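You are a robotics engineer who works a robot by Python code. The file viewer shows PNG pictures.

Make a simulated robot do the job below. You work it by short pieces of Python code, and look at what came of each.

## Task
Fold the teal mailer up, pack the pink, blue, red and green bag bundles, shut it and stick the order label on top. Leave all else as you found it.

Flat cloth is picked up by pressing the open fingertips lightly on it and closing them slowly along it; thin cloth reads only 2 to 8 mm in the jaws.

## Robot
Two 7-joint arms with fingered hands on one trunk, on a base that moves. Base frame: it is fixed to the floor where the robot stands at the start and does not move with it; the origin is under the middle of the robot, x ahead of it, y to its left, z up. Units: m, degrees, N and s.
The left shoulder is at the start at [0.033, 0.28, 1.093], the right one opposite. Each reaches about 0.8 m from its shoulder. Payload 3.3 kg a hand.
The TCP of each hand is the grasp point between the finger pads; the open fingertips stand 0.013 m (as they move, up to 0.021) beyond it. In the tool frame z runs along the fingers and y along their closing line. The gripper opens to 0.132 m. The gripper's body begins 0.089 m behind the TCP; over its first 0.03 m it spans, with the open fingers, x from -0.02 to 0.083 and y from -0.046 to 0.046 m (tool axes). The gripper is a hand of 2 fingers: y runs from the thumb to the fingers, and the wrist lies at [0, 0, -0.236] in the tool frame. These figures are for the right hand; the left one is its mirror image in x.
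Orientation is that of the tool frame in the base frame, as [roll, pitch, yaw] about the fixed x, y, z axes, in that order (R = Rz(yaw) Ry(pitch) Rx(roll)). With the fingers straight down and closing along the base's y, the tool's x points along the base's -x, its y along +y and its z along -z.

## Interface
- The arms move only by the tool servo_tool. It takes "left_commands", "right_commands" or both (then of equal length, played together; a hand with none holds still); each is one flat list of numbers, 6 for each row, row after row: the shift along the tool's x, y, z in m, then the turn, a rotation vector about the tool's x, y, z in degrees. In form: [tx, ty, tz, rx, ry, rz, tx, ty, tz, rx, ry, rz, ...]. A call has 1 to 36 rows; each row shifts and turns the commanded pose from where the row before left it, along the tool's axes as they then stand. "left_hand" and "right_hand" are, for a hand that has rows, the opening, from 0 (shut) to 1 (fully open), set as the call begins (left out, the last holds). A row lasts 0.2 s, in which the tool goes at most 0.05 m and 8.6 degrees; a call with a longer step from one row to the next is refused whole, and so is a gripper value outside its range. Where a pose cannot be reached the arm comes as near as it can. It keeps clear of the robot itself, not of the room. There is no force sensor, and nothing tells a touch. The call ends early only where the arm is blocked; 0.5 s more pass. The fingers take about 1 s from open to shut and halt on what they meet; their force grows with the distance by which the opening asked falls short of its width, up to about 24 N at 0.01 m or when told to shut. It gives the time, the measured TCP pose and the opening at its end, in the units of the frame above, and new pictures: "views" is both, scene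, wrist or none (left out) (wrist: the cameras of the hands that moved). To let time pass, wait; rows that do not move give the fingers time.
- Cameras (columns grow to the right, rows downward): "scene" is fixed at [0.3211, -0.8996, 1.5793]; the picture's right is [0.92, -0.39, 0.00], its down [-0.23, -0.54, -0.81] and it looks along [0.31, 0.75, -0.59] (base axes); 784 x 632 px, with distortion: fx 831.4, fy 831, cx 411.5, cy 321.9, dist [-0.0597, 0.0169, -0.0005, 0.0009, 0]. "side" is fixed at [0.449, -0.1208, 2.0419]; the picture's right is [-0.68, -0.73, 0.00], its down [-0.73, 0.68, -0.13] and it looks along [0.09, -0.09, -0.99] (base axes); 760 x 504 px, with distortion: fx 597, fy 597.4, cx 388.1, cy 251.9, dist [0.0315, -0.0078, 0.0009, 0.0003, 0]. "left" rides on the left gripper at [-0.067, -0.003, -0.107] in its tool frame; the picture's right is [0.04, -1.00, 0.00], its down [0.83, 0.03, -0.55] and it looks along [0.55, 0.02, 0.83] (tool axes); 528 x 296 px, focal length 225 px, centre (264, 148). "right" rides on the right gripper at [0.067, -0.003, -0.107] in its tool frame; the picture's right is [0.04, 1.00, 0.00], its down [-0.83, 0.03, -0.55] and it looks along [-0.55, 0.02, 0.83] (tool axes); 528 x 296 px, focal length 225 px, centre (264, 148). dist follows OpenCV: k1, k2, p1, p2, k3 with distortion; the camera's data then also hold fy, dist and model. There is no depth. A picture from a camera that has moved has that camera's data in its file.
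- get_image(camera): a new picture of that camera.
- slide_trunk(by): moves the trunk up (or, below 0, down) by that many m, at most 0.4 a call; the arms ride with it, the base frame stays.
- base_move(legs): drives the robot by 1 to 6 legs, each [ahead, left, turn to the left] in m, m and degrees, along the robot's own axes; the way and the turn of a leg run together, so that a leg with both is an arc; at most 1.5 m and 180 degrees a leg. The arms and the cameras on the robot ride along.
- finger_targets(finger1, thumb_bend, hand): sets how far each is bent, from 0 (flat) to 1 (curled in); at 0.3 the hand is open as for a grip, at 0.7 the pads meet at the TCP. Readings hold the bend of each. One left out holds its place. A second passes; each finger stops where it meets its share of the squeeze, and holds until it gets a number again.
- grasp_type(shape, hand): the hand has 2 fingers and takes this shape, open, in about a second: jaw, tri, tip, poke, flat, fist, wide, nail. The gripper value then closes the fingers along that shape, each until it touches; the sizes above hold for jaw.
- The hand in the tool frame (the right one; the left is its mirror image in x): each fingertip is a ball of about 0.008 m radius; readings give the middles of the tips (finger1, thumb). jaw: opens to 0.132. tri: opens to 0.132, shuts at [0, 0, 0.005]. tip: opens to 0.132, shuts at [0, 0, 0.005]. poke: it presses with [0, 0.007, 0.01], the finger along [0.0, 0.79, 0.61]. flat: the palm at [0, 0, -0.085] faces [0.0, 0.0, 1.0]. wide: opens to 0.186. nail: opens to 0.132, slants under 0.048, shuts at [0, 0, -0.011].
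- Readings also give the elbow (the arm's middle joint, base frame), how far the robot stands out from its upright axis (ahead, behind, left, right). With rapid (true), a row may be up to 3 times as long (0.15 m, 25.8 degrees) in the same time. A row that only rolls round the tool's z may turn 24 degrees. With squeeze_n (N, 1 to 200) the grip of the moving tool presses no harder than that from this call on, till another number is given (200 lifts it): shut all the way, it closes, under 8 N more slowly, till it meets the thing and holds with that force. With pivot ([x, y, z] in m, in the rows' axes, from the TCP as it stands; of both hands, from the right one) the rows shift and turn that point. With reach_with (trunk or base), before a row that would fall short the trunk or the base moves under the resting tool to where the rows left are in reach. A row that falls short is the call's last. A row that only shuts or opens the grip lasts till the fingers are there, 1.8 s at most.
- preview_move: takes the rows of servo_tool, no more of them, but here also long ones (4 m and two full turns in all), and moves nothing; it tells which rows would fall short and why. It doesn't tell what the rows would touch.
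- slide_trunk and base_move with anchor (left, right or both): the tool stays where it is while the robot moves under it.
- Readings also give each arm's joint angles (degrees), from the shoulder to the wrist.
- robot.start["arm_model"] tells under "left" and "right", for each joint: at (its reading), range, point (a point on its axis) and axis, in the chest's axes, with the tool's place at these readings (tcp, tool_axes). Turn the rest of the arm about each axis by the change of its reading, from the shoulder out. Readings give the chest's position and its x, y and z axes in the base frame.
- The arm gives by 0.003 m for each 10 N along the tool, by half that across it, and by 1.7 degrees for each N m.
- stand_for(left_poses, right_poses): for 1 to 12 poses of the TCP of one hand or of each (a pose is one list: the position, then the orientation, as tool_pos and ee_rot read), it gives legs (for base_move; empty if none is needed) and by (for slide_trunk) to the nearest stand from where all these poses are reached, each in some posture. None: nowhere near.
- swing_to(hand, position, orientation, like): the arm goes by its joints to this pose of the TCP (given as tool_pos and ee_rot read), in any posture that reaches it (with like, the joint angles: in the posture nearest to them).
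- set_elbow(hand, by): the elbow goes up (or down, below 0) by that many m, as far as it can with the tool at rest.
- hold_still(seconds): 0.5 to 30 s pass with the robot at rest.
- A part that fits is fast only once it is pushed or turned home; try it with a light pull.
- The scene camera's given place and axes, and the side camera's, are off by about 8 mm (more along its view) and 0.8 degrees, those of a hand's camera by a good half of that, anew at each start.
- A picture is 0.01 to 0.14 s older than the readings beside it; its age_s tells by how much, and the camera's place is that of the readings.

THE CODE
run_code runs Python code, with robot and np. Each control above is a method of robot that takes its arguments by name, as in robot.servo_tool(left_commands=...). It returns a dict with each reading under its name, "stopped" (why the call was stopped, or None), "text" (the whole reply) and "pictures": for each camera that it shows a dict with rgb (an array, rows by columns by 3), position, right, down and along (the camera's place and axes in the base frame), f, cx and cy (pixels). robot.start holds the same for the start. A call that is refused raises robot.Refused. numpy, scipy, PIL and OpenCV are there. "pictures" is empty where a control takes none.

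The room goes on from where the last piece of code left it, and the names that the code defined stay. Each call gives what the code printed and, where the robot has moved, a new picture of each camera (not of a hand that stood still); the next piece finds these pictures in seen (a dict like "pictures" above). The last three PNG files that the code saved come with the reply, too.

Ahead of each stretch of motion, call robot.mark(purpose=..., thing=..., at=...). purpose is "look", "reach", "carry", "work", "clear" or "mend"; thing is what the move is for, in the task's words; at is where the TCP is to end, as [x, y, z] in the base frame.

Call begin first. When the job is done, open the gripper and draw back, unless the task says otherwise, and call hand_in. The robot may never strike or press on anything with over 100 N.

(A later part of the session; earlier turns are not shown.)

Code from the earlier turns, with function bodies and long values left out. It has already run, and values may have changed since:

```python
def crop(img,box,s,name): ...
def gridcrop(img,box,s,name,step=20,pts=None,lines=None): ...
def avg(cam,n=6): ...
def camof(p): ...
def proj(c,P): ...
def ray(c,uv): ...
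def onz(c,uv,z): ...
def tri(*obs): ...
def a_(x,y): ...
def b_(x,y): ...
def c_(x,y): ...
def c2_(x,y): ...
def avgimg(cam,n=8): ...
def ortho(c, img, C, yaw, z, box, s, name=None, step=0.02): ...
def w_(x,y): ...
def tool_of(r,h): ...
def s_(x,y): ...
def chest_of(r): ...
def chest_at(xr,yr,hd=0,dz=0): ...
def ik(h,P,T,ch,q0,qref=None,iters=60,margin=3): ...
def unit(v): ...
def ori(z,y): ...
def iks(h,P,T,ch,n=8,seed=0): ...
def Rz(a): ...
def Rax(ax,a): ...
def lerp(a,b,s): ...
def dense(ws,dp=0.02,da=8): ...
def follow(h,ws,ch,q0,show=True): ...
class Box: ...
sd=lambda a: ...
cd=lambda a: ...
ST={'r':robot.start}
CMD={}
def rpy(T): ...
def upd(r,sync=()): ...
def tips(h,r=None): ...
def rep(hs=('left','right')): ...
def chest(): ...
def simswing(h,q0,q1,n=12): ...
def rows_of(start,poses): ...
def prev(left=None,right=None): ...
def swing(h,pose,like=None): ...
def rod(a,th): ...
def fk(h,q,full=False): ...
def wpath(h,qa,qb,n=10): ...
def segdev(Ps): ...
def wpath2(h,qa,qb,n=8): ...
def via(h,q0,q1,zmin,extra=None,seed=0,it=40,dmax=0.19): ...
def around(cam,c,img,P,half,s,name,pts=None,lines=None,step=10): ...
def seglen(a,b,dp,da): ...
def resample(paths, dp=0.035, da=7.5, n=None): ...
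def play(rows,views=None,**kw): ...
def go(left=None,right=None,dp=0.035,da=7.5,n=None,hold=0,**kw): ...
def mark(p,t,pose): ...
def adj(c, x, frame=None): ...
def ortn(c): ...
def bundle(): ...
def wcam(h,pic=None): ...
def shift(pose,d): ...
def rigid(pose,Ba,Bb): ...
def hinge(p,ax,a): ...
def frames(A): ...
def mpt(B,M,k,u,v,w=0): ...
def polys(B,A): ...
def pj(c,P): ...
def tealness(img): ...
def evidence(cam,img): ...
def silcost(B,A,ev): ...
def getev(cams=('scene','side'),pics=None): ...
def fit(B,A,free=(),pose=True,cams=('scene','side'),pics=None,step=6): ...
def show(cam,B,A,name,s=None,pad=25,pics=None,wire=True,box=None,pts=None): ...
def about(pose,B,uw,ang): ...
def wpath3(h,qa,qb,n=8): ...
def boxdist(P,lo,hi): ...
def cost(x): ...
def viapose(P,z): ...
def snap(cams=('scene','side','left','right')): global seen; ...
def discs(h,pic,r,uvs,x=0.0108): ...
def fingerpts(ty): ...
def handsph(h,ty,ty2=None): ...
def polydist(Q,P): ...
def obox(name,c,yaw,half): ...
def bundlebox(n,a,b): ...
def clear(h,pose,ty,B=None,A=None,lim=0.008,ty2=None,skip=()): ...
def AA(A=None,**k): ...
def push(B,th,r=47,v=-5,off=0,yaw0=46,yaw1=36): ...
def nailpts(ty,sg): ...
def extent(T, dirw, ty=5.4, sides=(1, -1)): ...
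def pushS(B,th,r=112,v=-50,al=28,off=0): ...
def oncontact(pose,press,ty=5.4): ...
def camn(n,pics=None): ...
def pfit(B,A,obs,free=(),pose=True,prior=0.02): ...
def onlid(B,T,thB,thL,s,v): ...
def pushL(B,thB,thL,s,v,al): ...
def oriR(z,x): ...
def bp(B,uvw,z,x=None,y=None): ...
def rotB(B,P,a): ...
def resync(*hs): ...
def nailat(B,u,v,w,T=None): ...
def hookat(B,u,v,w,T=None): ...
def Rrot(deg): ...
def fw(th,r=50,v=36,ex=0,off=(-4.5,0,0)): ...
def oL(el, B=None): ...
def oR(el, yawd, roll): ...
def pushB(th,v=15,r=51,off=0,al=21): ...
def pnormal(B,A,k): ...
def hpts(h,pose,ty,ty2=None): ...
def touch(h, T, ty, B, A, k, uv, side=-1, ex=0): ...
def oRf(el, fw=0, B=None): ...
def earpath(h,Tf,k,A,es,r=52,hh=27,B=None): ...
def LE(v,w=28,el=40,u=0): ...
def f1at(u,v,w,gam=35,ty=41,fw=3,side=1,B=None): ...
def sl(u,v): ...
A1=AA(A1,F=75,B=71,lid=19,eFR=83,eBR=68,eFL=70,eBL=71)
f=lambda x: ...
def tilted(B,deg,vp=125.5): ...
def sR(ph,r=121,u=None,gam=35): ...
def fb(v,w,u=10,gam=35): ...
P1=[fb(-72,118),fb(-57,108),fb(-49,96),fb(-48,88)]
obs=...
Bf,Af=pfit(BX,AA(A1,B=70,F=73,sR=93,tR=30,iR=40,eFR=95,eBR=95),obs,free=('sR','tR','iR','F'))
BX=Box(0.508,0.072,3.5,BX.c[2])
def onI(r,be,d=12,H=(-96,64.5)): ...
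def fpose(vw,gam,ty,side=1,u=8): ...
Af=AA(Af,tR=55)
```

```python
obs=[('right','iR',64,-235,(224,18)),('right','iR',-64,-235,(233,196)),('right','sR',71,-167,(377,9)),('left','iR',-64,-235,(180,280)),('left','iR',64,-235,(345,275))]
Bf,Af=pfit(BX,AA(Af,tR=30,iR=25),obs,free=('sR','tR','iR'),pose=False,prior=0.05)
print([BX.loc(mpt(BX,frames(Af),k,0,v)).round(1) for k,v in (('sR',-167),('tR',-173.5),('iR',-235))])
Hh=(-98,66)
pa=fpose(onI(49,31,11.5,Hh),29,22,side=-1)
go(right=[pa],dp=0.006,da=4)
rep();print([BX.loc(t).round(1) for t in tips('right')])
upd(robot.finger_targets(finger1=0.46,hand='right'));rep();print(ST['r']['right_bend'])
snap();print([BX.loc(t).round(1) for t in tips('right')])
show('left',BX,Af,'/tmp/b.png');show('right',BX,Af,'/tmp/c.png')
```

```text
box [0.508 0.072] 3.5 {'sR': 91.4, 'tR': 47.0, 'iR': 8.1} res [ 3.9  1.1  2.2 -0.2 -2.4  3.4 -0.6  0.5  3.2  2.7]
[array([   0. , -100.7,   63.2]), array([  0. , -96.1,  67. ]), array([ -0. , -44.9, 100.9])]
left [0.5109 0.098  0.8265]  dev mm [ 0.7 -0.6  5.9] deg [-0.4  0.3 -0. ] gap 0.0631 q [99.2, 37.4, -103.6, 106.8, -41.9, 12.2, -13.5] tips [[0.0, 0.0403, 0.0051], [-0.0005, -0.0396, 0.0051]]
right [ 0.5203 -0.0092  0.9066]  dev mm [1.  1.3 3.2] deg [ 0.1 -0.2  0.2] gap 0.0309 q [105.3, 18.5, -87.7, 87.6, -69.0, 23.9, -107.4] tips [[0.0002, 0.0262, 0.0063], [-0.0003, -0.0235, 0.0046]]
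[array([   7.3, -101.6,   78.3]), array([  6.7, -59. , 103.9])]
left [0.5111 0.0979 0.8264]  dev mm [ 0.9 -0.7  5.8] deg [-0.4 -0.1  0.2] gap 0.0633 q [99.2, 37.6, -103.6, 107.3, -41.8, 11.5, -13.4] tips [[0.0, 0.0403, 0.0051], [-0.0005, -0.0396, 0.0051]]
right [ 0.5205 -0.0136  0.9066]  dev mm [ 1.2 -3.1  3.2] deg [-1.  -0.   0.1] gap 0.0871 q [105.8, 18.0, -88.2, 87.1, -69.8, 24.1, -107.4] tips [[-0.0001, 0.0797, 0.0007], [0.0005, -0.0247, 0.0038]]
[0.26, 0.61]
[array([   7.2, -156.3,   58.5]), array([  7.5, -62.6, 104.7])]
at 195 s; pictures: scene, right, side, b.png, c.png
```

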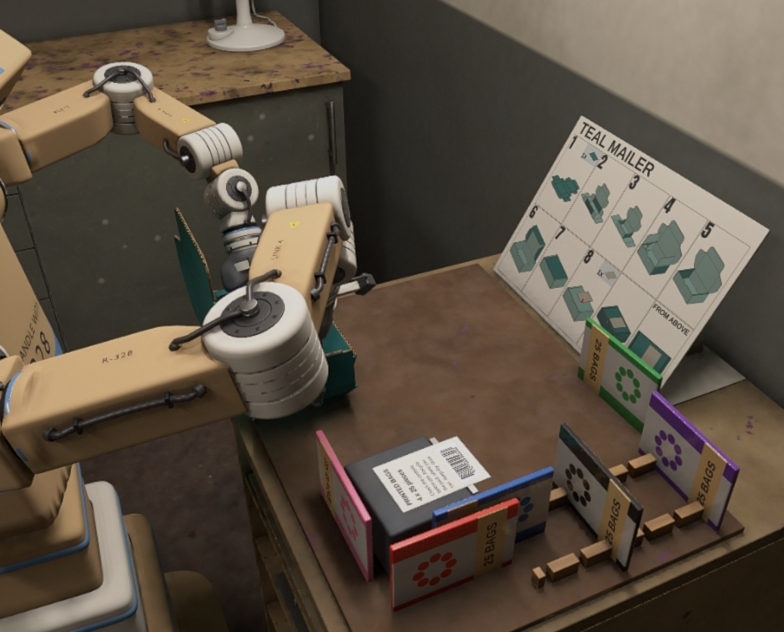

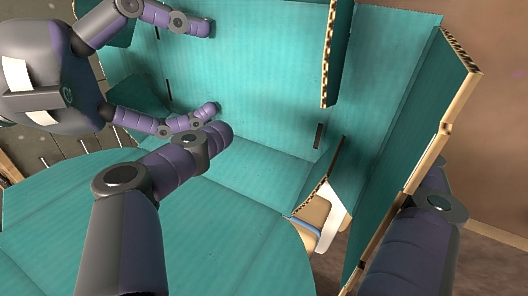

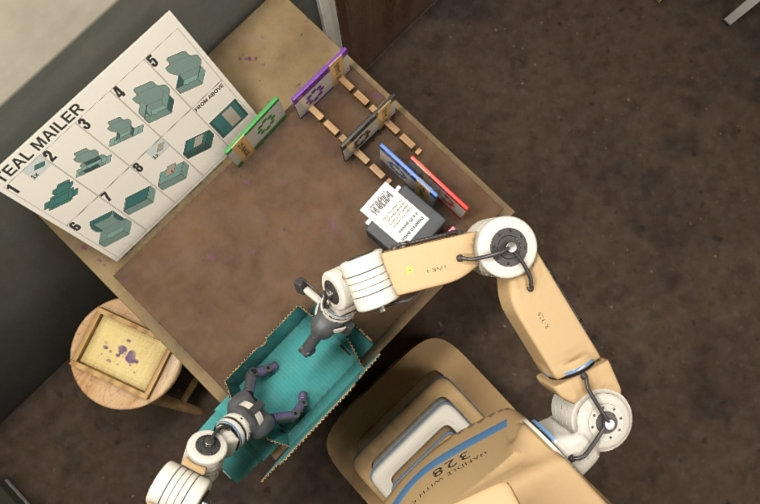

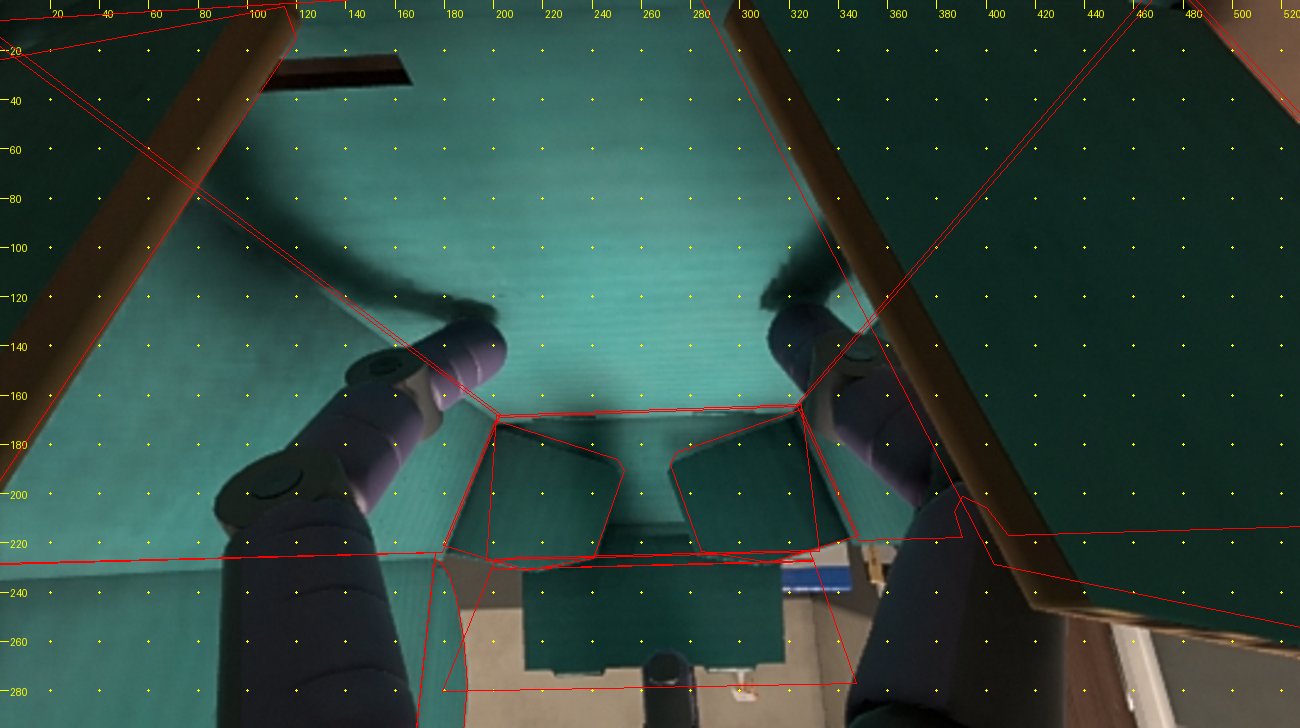

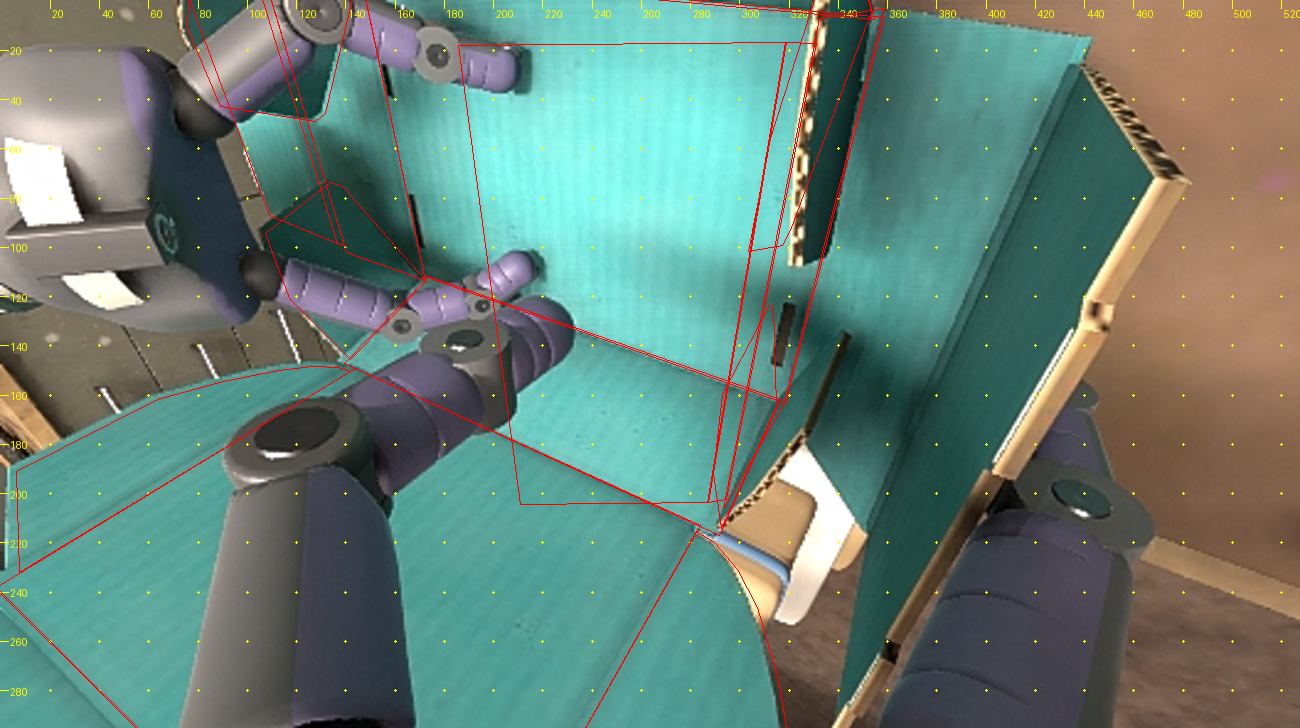

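```python
resync('right')
def tp(v,w,gam,ty=32.5,u=8): return f1at(u,v,w,gam,ty,side=-1)
pth=[tp(-78,135,29,24.7),tp(-118,150,29,24.7)]
mark('mend','teal mailer right inner wall',tp(-168,104,30))
go(right=pth,dp=0.025)
go(right=[tp(-165,146,30),tp(-176,125,30)],right_hand=0.36,dp=0.02)
rep();snap();print([BX.loc(t).round(1) for t in tips('right')])
Bf,Af=fit(BX,AA(Af,sR=52,tR=25,iR=5,eFR=83,eBR=72),free=('sR','tR'),pose=False)
show('left',BX,Af,'/tmp/b.png');show('right',BX,Af,'/tmp/c.png')
```

```text
left [0.5101 0.0977 0.8278]  dev mm [-0.1 -0.9  7.2] deg [-0.2  0.3 -0. ] gap 0.0633 q [98.9, 37.4, -103.7, 106.9, -41.7, 11.9, -13.6] tips [[0.0, 0.0403, 0.0051], [0.0001, -0.0411, 0.0044]]
right [ 0.5307 -0.1309  0.9188]  dev mm [ 1.8  2.9 -4.4] deg [0.8 0.1 0.1] gap 0.0526 q [110.0, 37.1, -94.2, 92.0, -69.6, 33.5, -120.0] tips [[-0.0001, 0.0361, 0.0052], [0.0006, -0.0334, 0.0043]]
[array([   9.9, -232.3,   85.8]), array([  10.6, -173. ,  122.1])]
box [0.508 0.072] 3.5 {'sR': 50.1, 'tR': 29.9}
at 198 s; pictures: scene, right, side, b.png, c.png
```

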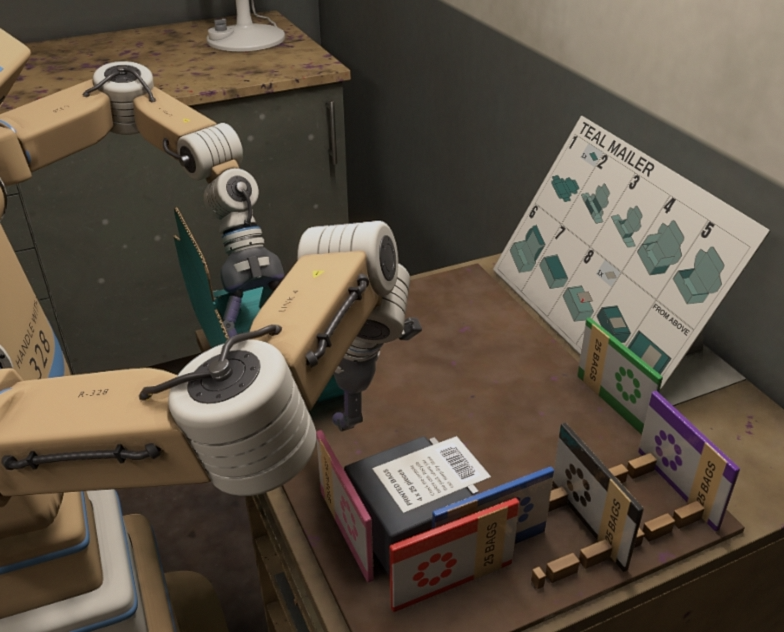

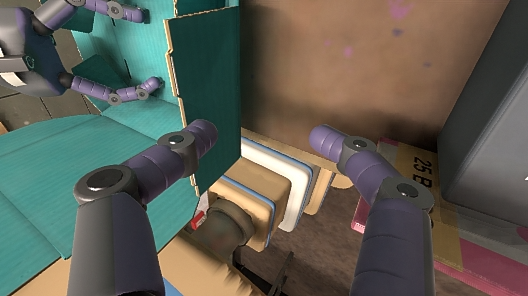

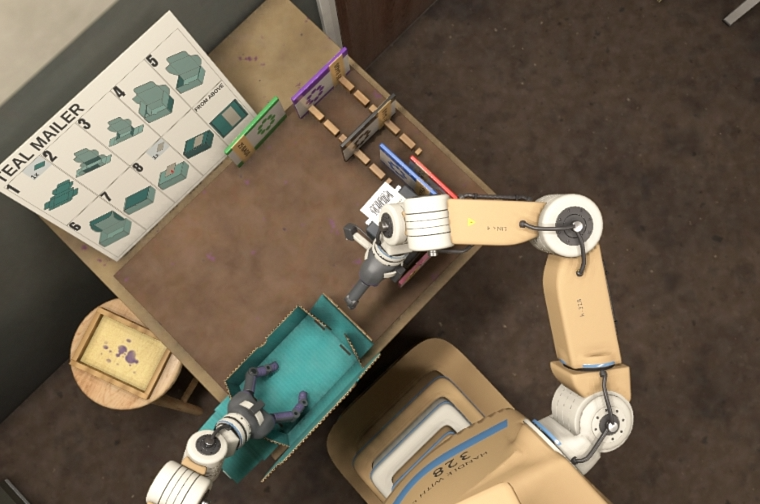

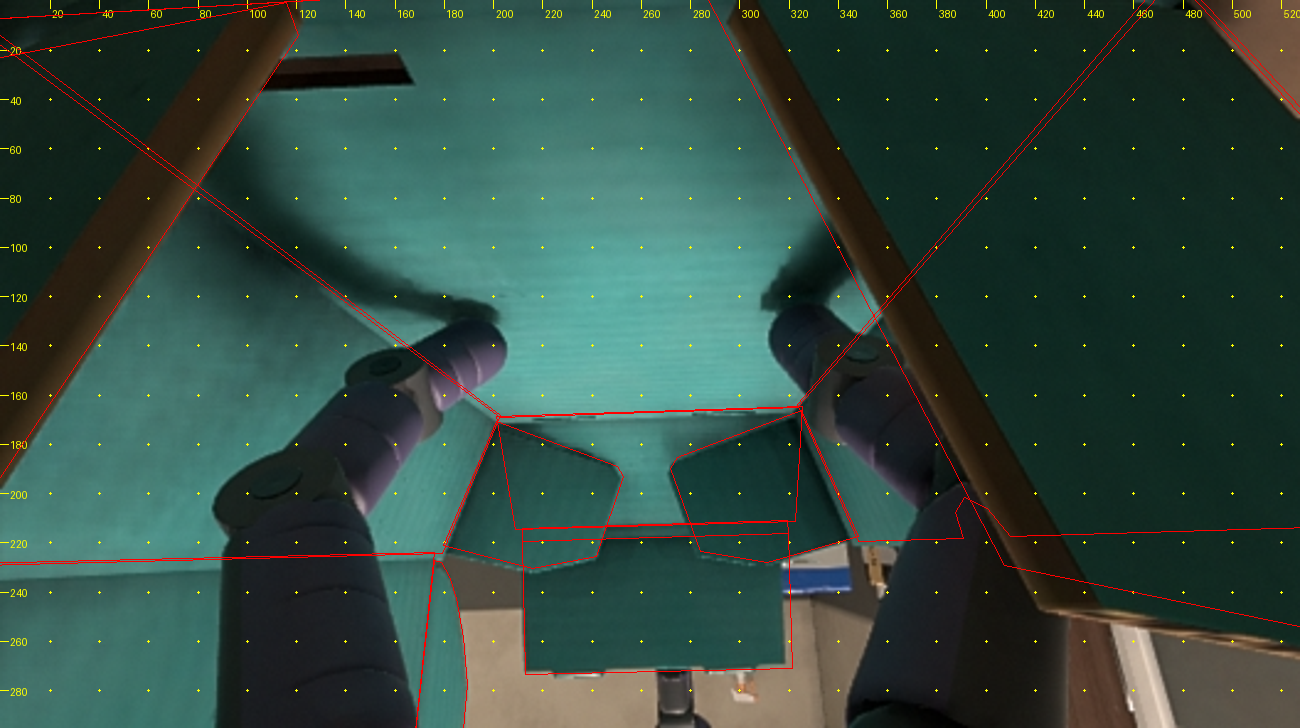

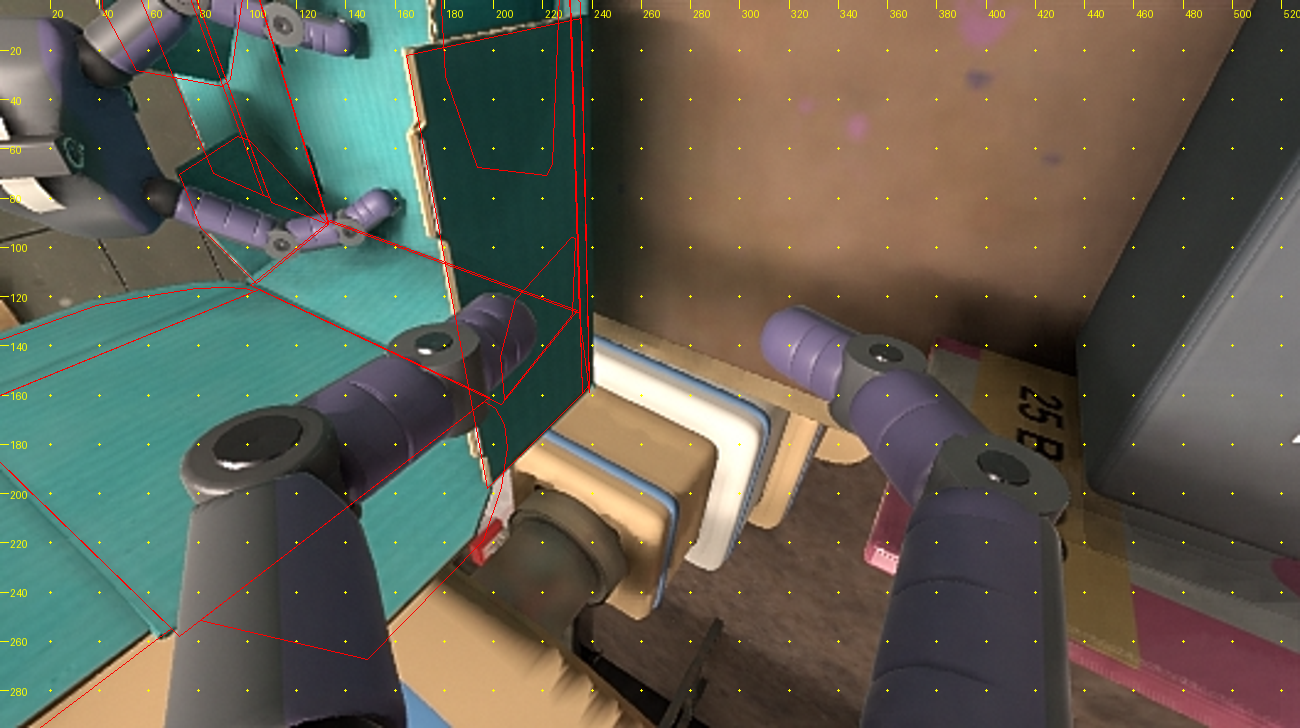

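```python
def tp(v,w,gam,ty=33.4,u=6): return f1at(u-1.5,v-2.5,w+2.5,gam,ty,side=-1)
P2=[tp(-162,102,30),tp(-122,109,31),tp(-86,105,32),tp(-56,91,33),tp(-51,78,24),tp(-47,68,17)]
mark('work','teal mailer right inner wall',P2[-1])
go(right=P2,dp=[0.02,0.018,0.018,0.016,0.01,0.008],da=5)
rep();snap();print([BX.loc(t).round(1) for t in tips('right')])
Af=AA(Af,sR=90,tR=50,iR=45,eFR=90,eBR=90)
show('left',BX,Af,'/tmp/b.png');show('right',BX,Af,'/tmp/c.png');show('scene',BX,Af,'/tmp/a.png',box=(220,290,380,440))
```

```text
left [0.5099 0.0976 0.8277]  dev mm [-0.3 -1.   7.1] deg [-0.3 -0.2  0.2] gap 0.0629 q [98.8, 37.4, -103.7, 107.0, -41.6, 11.4, -13.6] tips [[0.0, 0.0403, 0.0051], [0.0001, -0.0411, 0.0044]]
right [ 0.5178 -0.0064  0.8792]  dev mm [-0.   4.1  3.6] deg [ 1.9 -0.  -0.3] gap 0.0501 q [108.8, 9.6, -95.6, 83.6, -70.5, 23.2, -104.2] tips [[0.0003, 0.0329, 0.0054], [0.0002, -0.0326, 0.0038]]
[array([   4.9, -108.2,   53.3]), array([  5.1, -46.8,  76. ])]
at 201 s; pictures: scene, right, side, b.png, c.png, a.png
```

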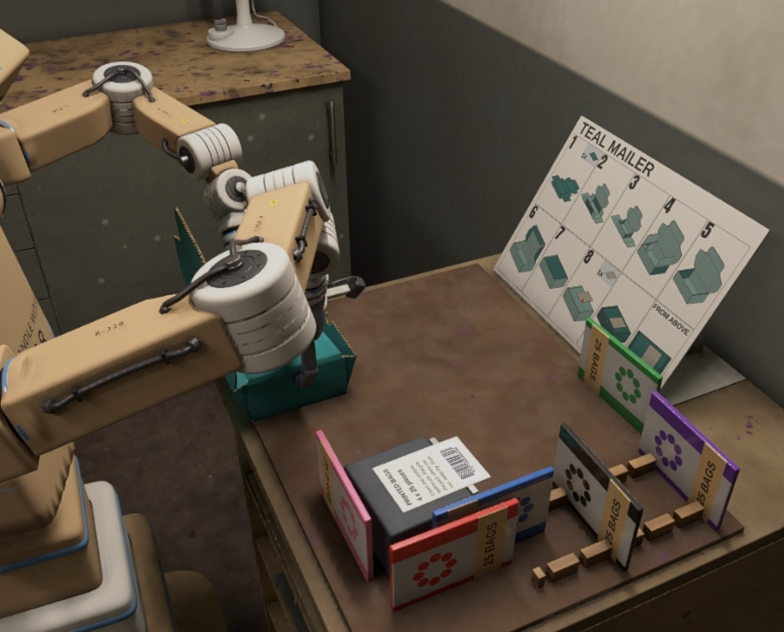

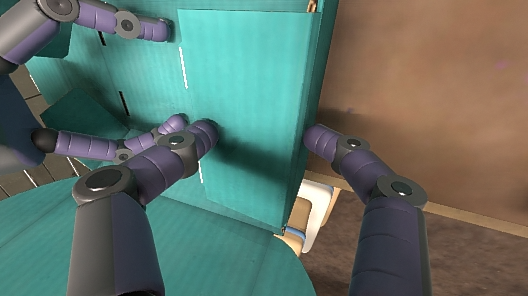

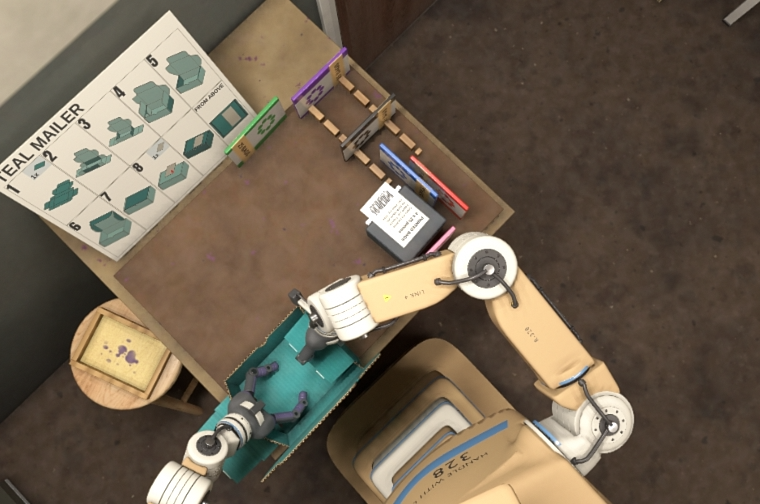

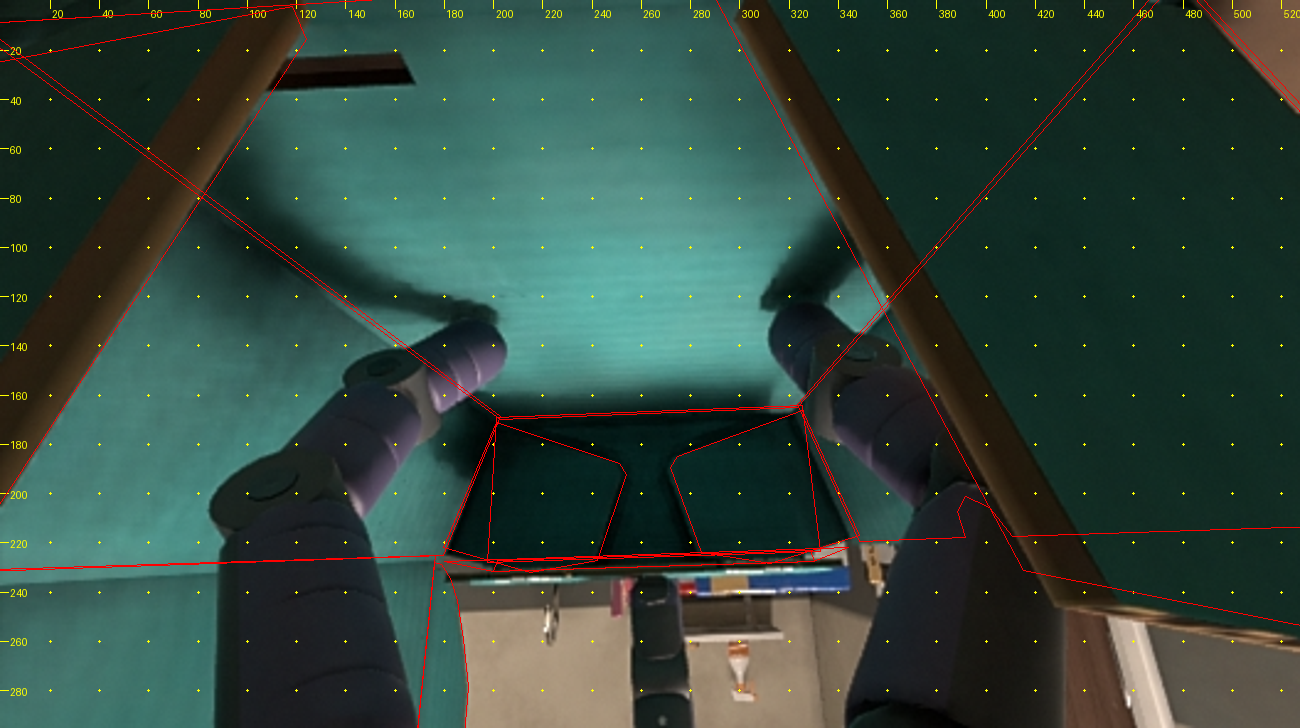

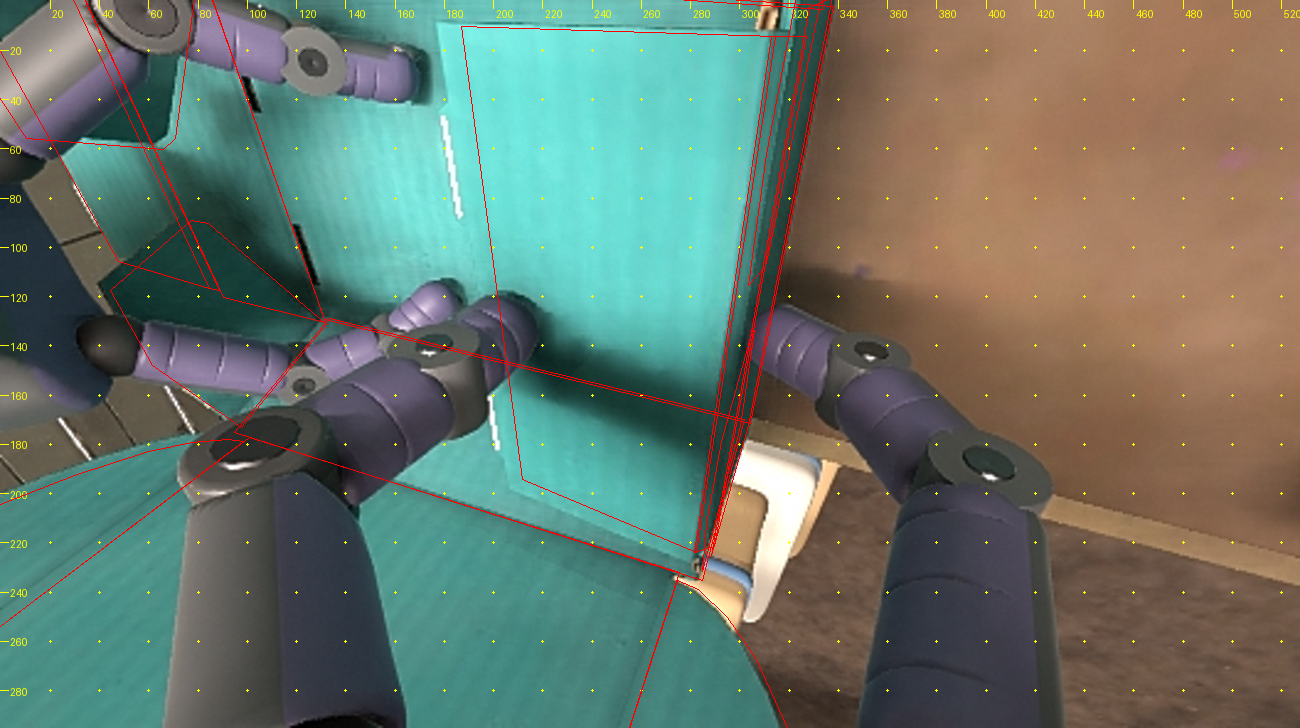

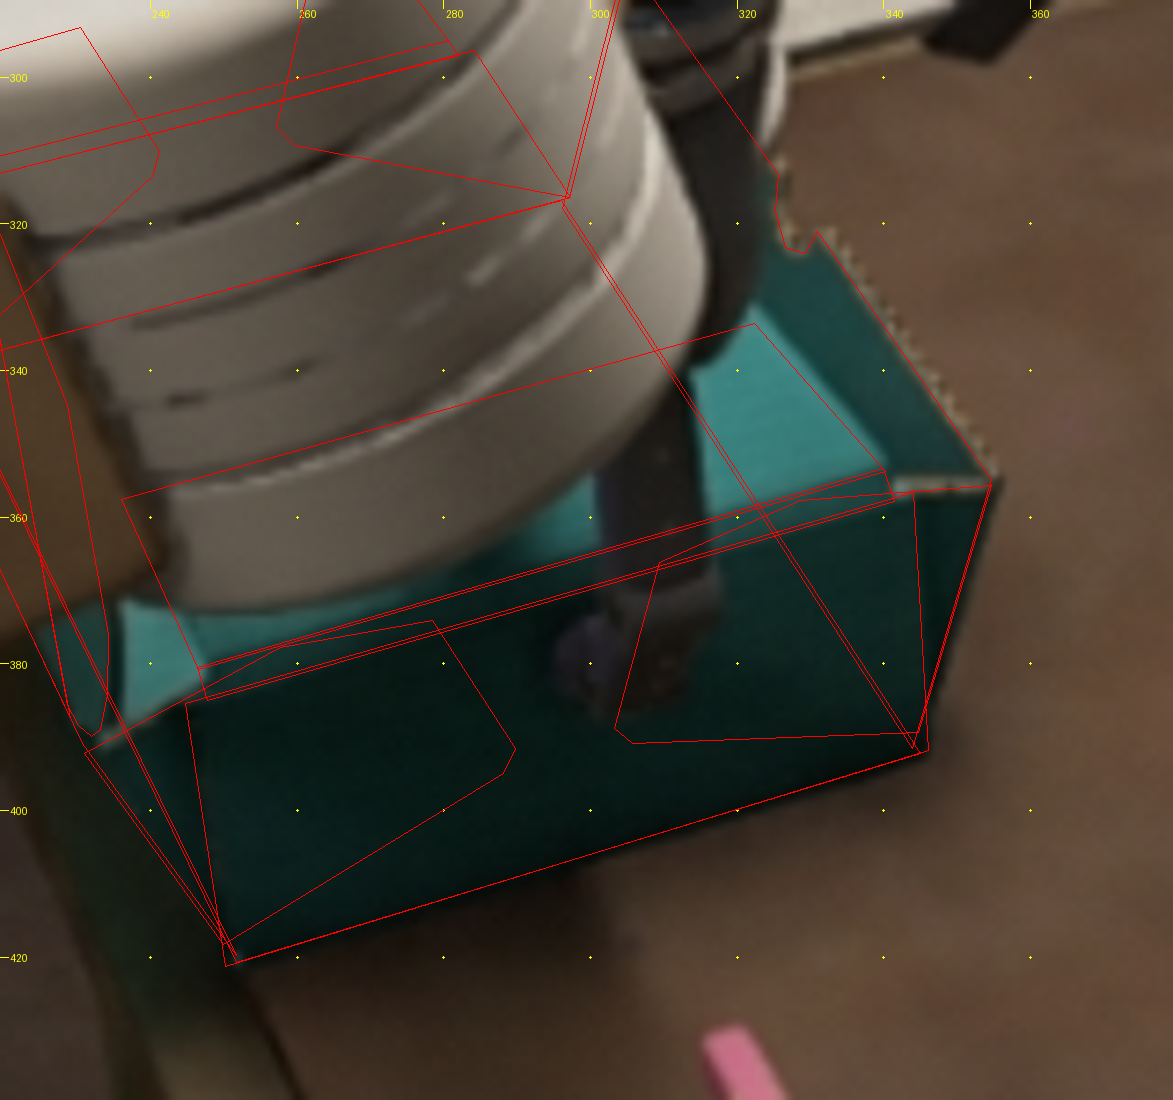

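```python
Ac=AA(Af,F=88,B=88,eFL=70,eBL=70,sR=92,tR=50,iR=35)
for el in (25,30):
  for v0 in (88,94,100):
    for ty in np.arange(92,74,-0.5):
        nm,Q,r=hpts('left',(BX.p(0,v0,44),oL(el)),ty);Pq=polys(BX,Ac)
        g=np.min([polydist(Q,Pq[k]-pnormal(BX,Ac,k)*0.0009)-r-0.0009 for k in ('F','B','eFL','eBL')],0)
        if g.min()<=0: print(el,v0,ty,nm[g.argmin()],clear('left',(BX.p(0,v0,44),oL(el)),ty,BX,Ac,0.01,skip=('F','B','eFL','eBL')));break
Ao=AA(Ac,F=73,B=70)
for v0 in (130,110,94): print(v0,clear('left',(BX.p(0,v0,40),oL(27)),101,BX,Ao,0.012))
LP=[shift(CMD['left'],BX.d(0,0.004,0.03)),(BX.p(3,70,95),oL(52)),(BX.p(1,150,98),oL(42)),(BX.p(0,185,60),oL(30))]
for a,b in zip([CMD['left']]+LP[:-1],LP): print([clear('left',lerp(a,b,f),40,BX,Ao,0.008) for f in (0.33,0.66,1)])
print(np.array(tips('right')),tool_of(ST['r'],'right')[0])
```

```text
25 88 85.5 fdist ['lid/fdist 10', 'dL/fmid 7']
25 94 83.0 fdist ['dL/fdist 10']
25 100 81.0 fdist []
30 88 86.0 fdist ['lid/fdist 9', 'dL/fmid 5']
30 94 83.5 tdist ['dL/fmid 7']
30 100 81.0 fdist []
130 []
110 []
94 ['F/tdist 8', 'B/fdist 6', 'dL/fdist 10', 'eFL/tdist 8', 'eBL/fdist 6']
[['base/ftip 8'], [], []]
[[], [], []]
[[], [], []]
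[[], [], []]
[[ 0.5195 -0.0357  0.8634]
 [ 0.516   0.0256  0.8861]] [ 0.5178 -0.0064  0.8792]
at 201 s; pictures: none, as the robot has not moved
```

```python
def tp(v,w,gam,ty=33,u=6): return f1at(u,v-3,w+0.5,gam-1.1,ty,side=-1)
RR=tp(-53,85,28)
LC=(BX.p(-0.5,94,45),oL(26))
mark('reach','teal mailer long walls',LC)
go(left=[CMD['left']]+LP,right=[RR]*5,dp=[0.006,0.02,0.035,0.04,0.04])
go(left=[(BX.p(-0.5,175,44),oL(27)),(BX.p(-0.5,150,40),oL(27))],left_hand=1.0,n=4)
rep();snap();print([BX.loc(t).round(1) for t in tips('right')])
Bf,Af=fit(BX,AA(Af,sR=91,tR=45,iR=35),free=('F','B','sR'))
show('left',Bf,Af,'/tmp/b.png');show('right',Bf,Af,'/tmp/c.png')
```

```text
left [0.5003 0.2211 0.8503]  dev mm [ 2.  -0.6  0.2] deg [ 0.  -0.1  0.3] gap 0.1856 q [87.0, 66.9, -102.9, 103.0, -25.5, 39.2, -36.4] tips [[0.0001, 0.1032, -0.0121], [-0.0004, -0.1015, -0.0147]]
right [ 0.5209 -0.0126  0.8838]  dev mm [ 1.3  2.5 -1.3] deg [ 0.8 -0.3 -0.3] gap 0.0384 q [104.4, 18.7, -92.2, 89.7, -64.9, 21.9, -105.8] tips [[0.0003, 0.0284, 0.0047], [-0.0001, -0.0271, 0.0054]]
[array([   7.8, -108.2,   56.3]), array([  7.4, -58.7,  81.5])]
box [0.5102 0.0784] 4.25 {'F': 75.2, 'B': 70.0, 'sR': 82.4}
at 204 s; pictures: scene, right, left, side, b.png, c.png
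```

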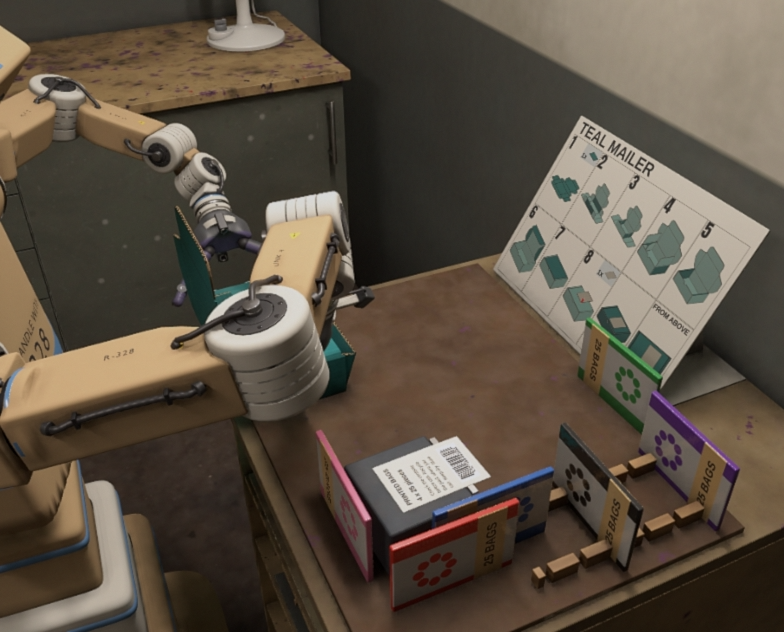

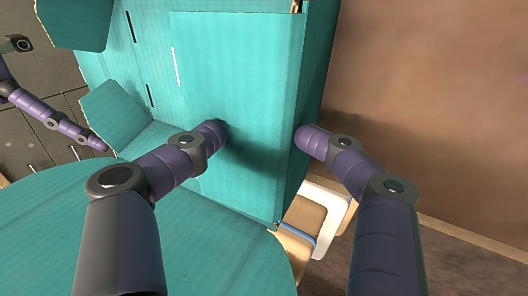

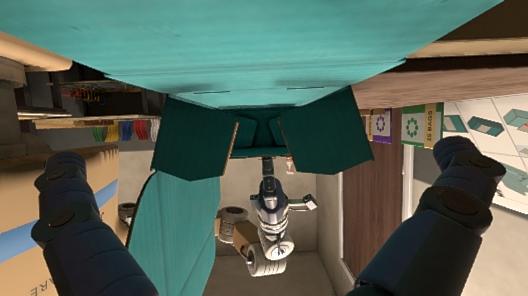

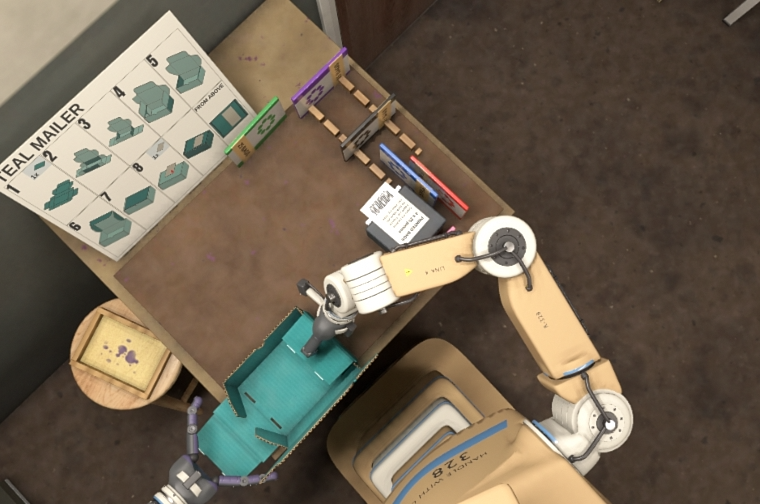

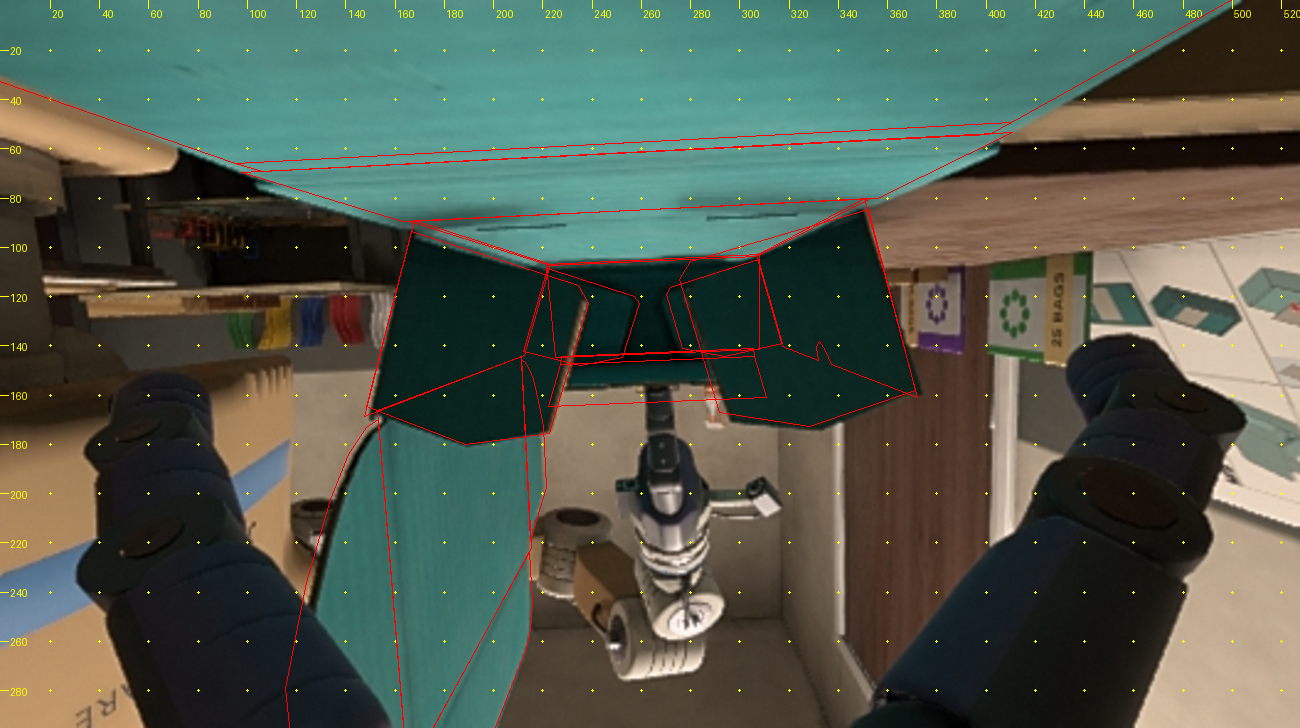

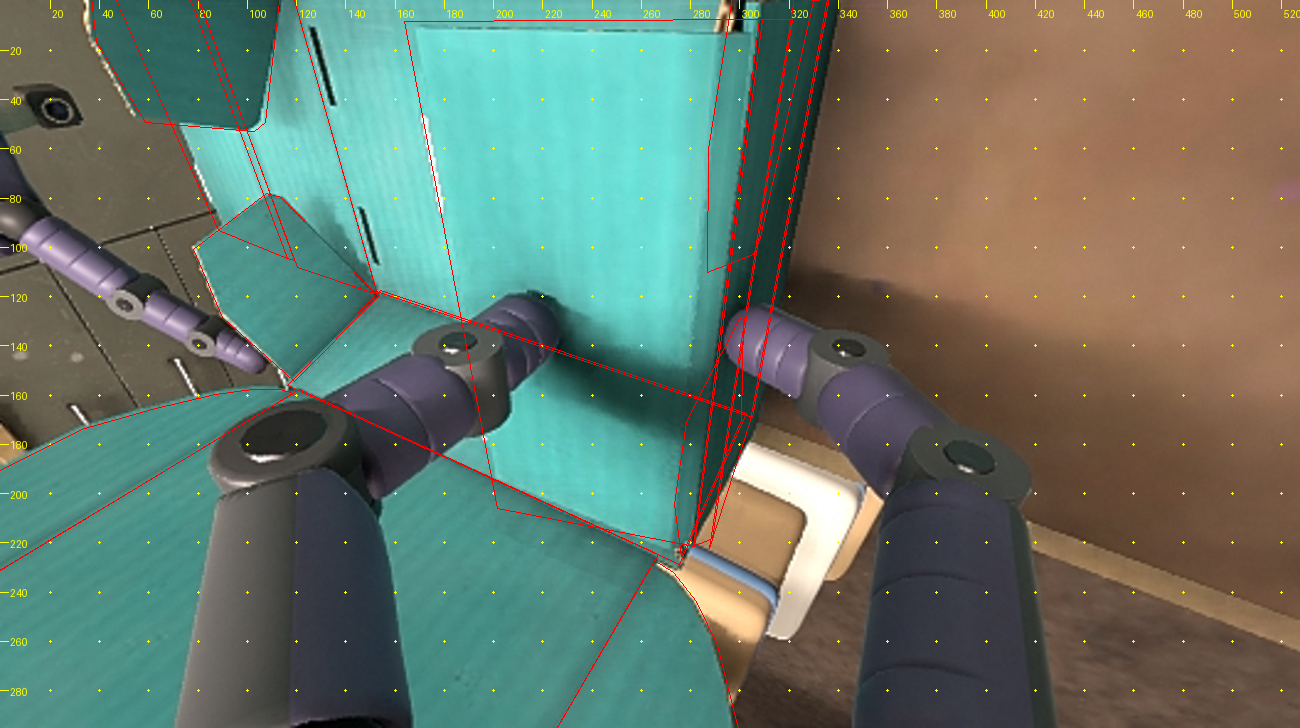

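```python
BX=Box(0.5102,0.0772,4.2,BX.c[2])
LC=(BX.p(-2,94,44),oL(26))
go(left=[(BX.p(-2,115,40),oL(26)),LC],dp=0.02)
go(left=[LC],left_hand=0.85,n=5)
rep();snap();print([BX.loc(t).round(1) for t in tips('left')],[BX.loc(t).round(1) for t in tips('right')])
Bf,Af=fit(BX,AA(Af,F=85,B=85,sR=88),free=('F','B','sR'))
show('left',Bf,Af,'/tmp/b.png');show('right',Bf,Af,'/tmp/c.png');show('side',Bf,Af,'/tmp/a.png')
```

```text
left [0.5024 0.1722 0.8545]  dev mm [1.1 1.4 0.4] deg [ 0.1 -0.2  0.2] gap 0.1374 q [84.1, 62.2, -100.1, 107.1, -22.0, 31.0, -31.2] tips [[0.0003, 0.0773, 0.0034], [0.0, -0.0785, 0.002]]
right [ 0.521  -0.0127  0.8836]  dev mm [ 1.4  2.4 -1.5] deg [ 0.8 -0.2 -0.3] gap 0.0386 q [104.4, 18.7, -92.2, 89.7, -65.0, 21.9, -105.9] tips [[0.0003, 0.0284, 0.0047], [-0.0001, -0.0271, 0.0054]]
[array([-78.1,  91.8,  42.9]), array([77.7, 93.9, 43.8])] [array([   3.9, -113.4,   56.1]), array([  4.2, -63.9,  81.3])]
box [0.5102 0.075 ] 3.58 {'F': 94.0, 'B': 86.5, 'sR': 94.0}
at 207 s; pictures: scene, left, side, b.png, c.png, a.png
```

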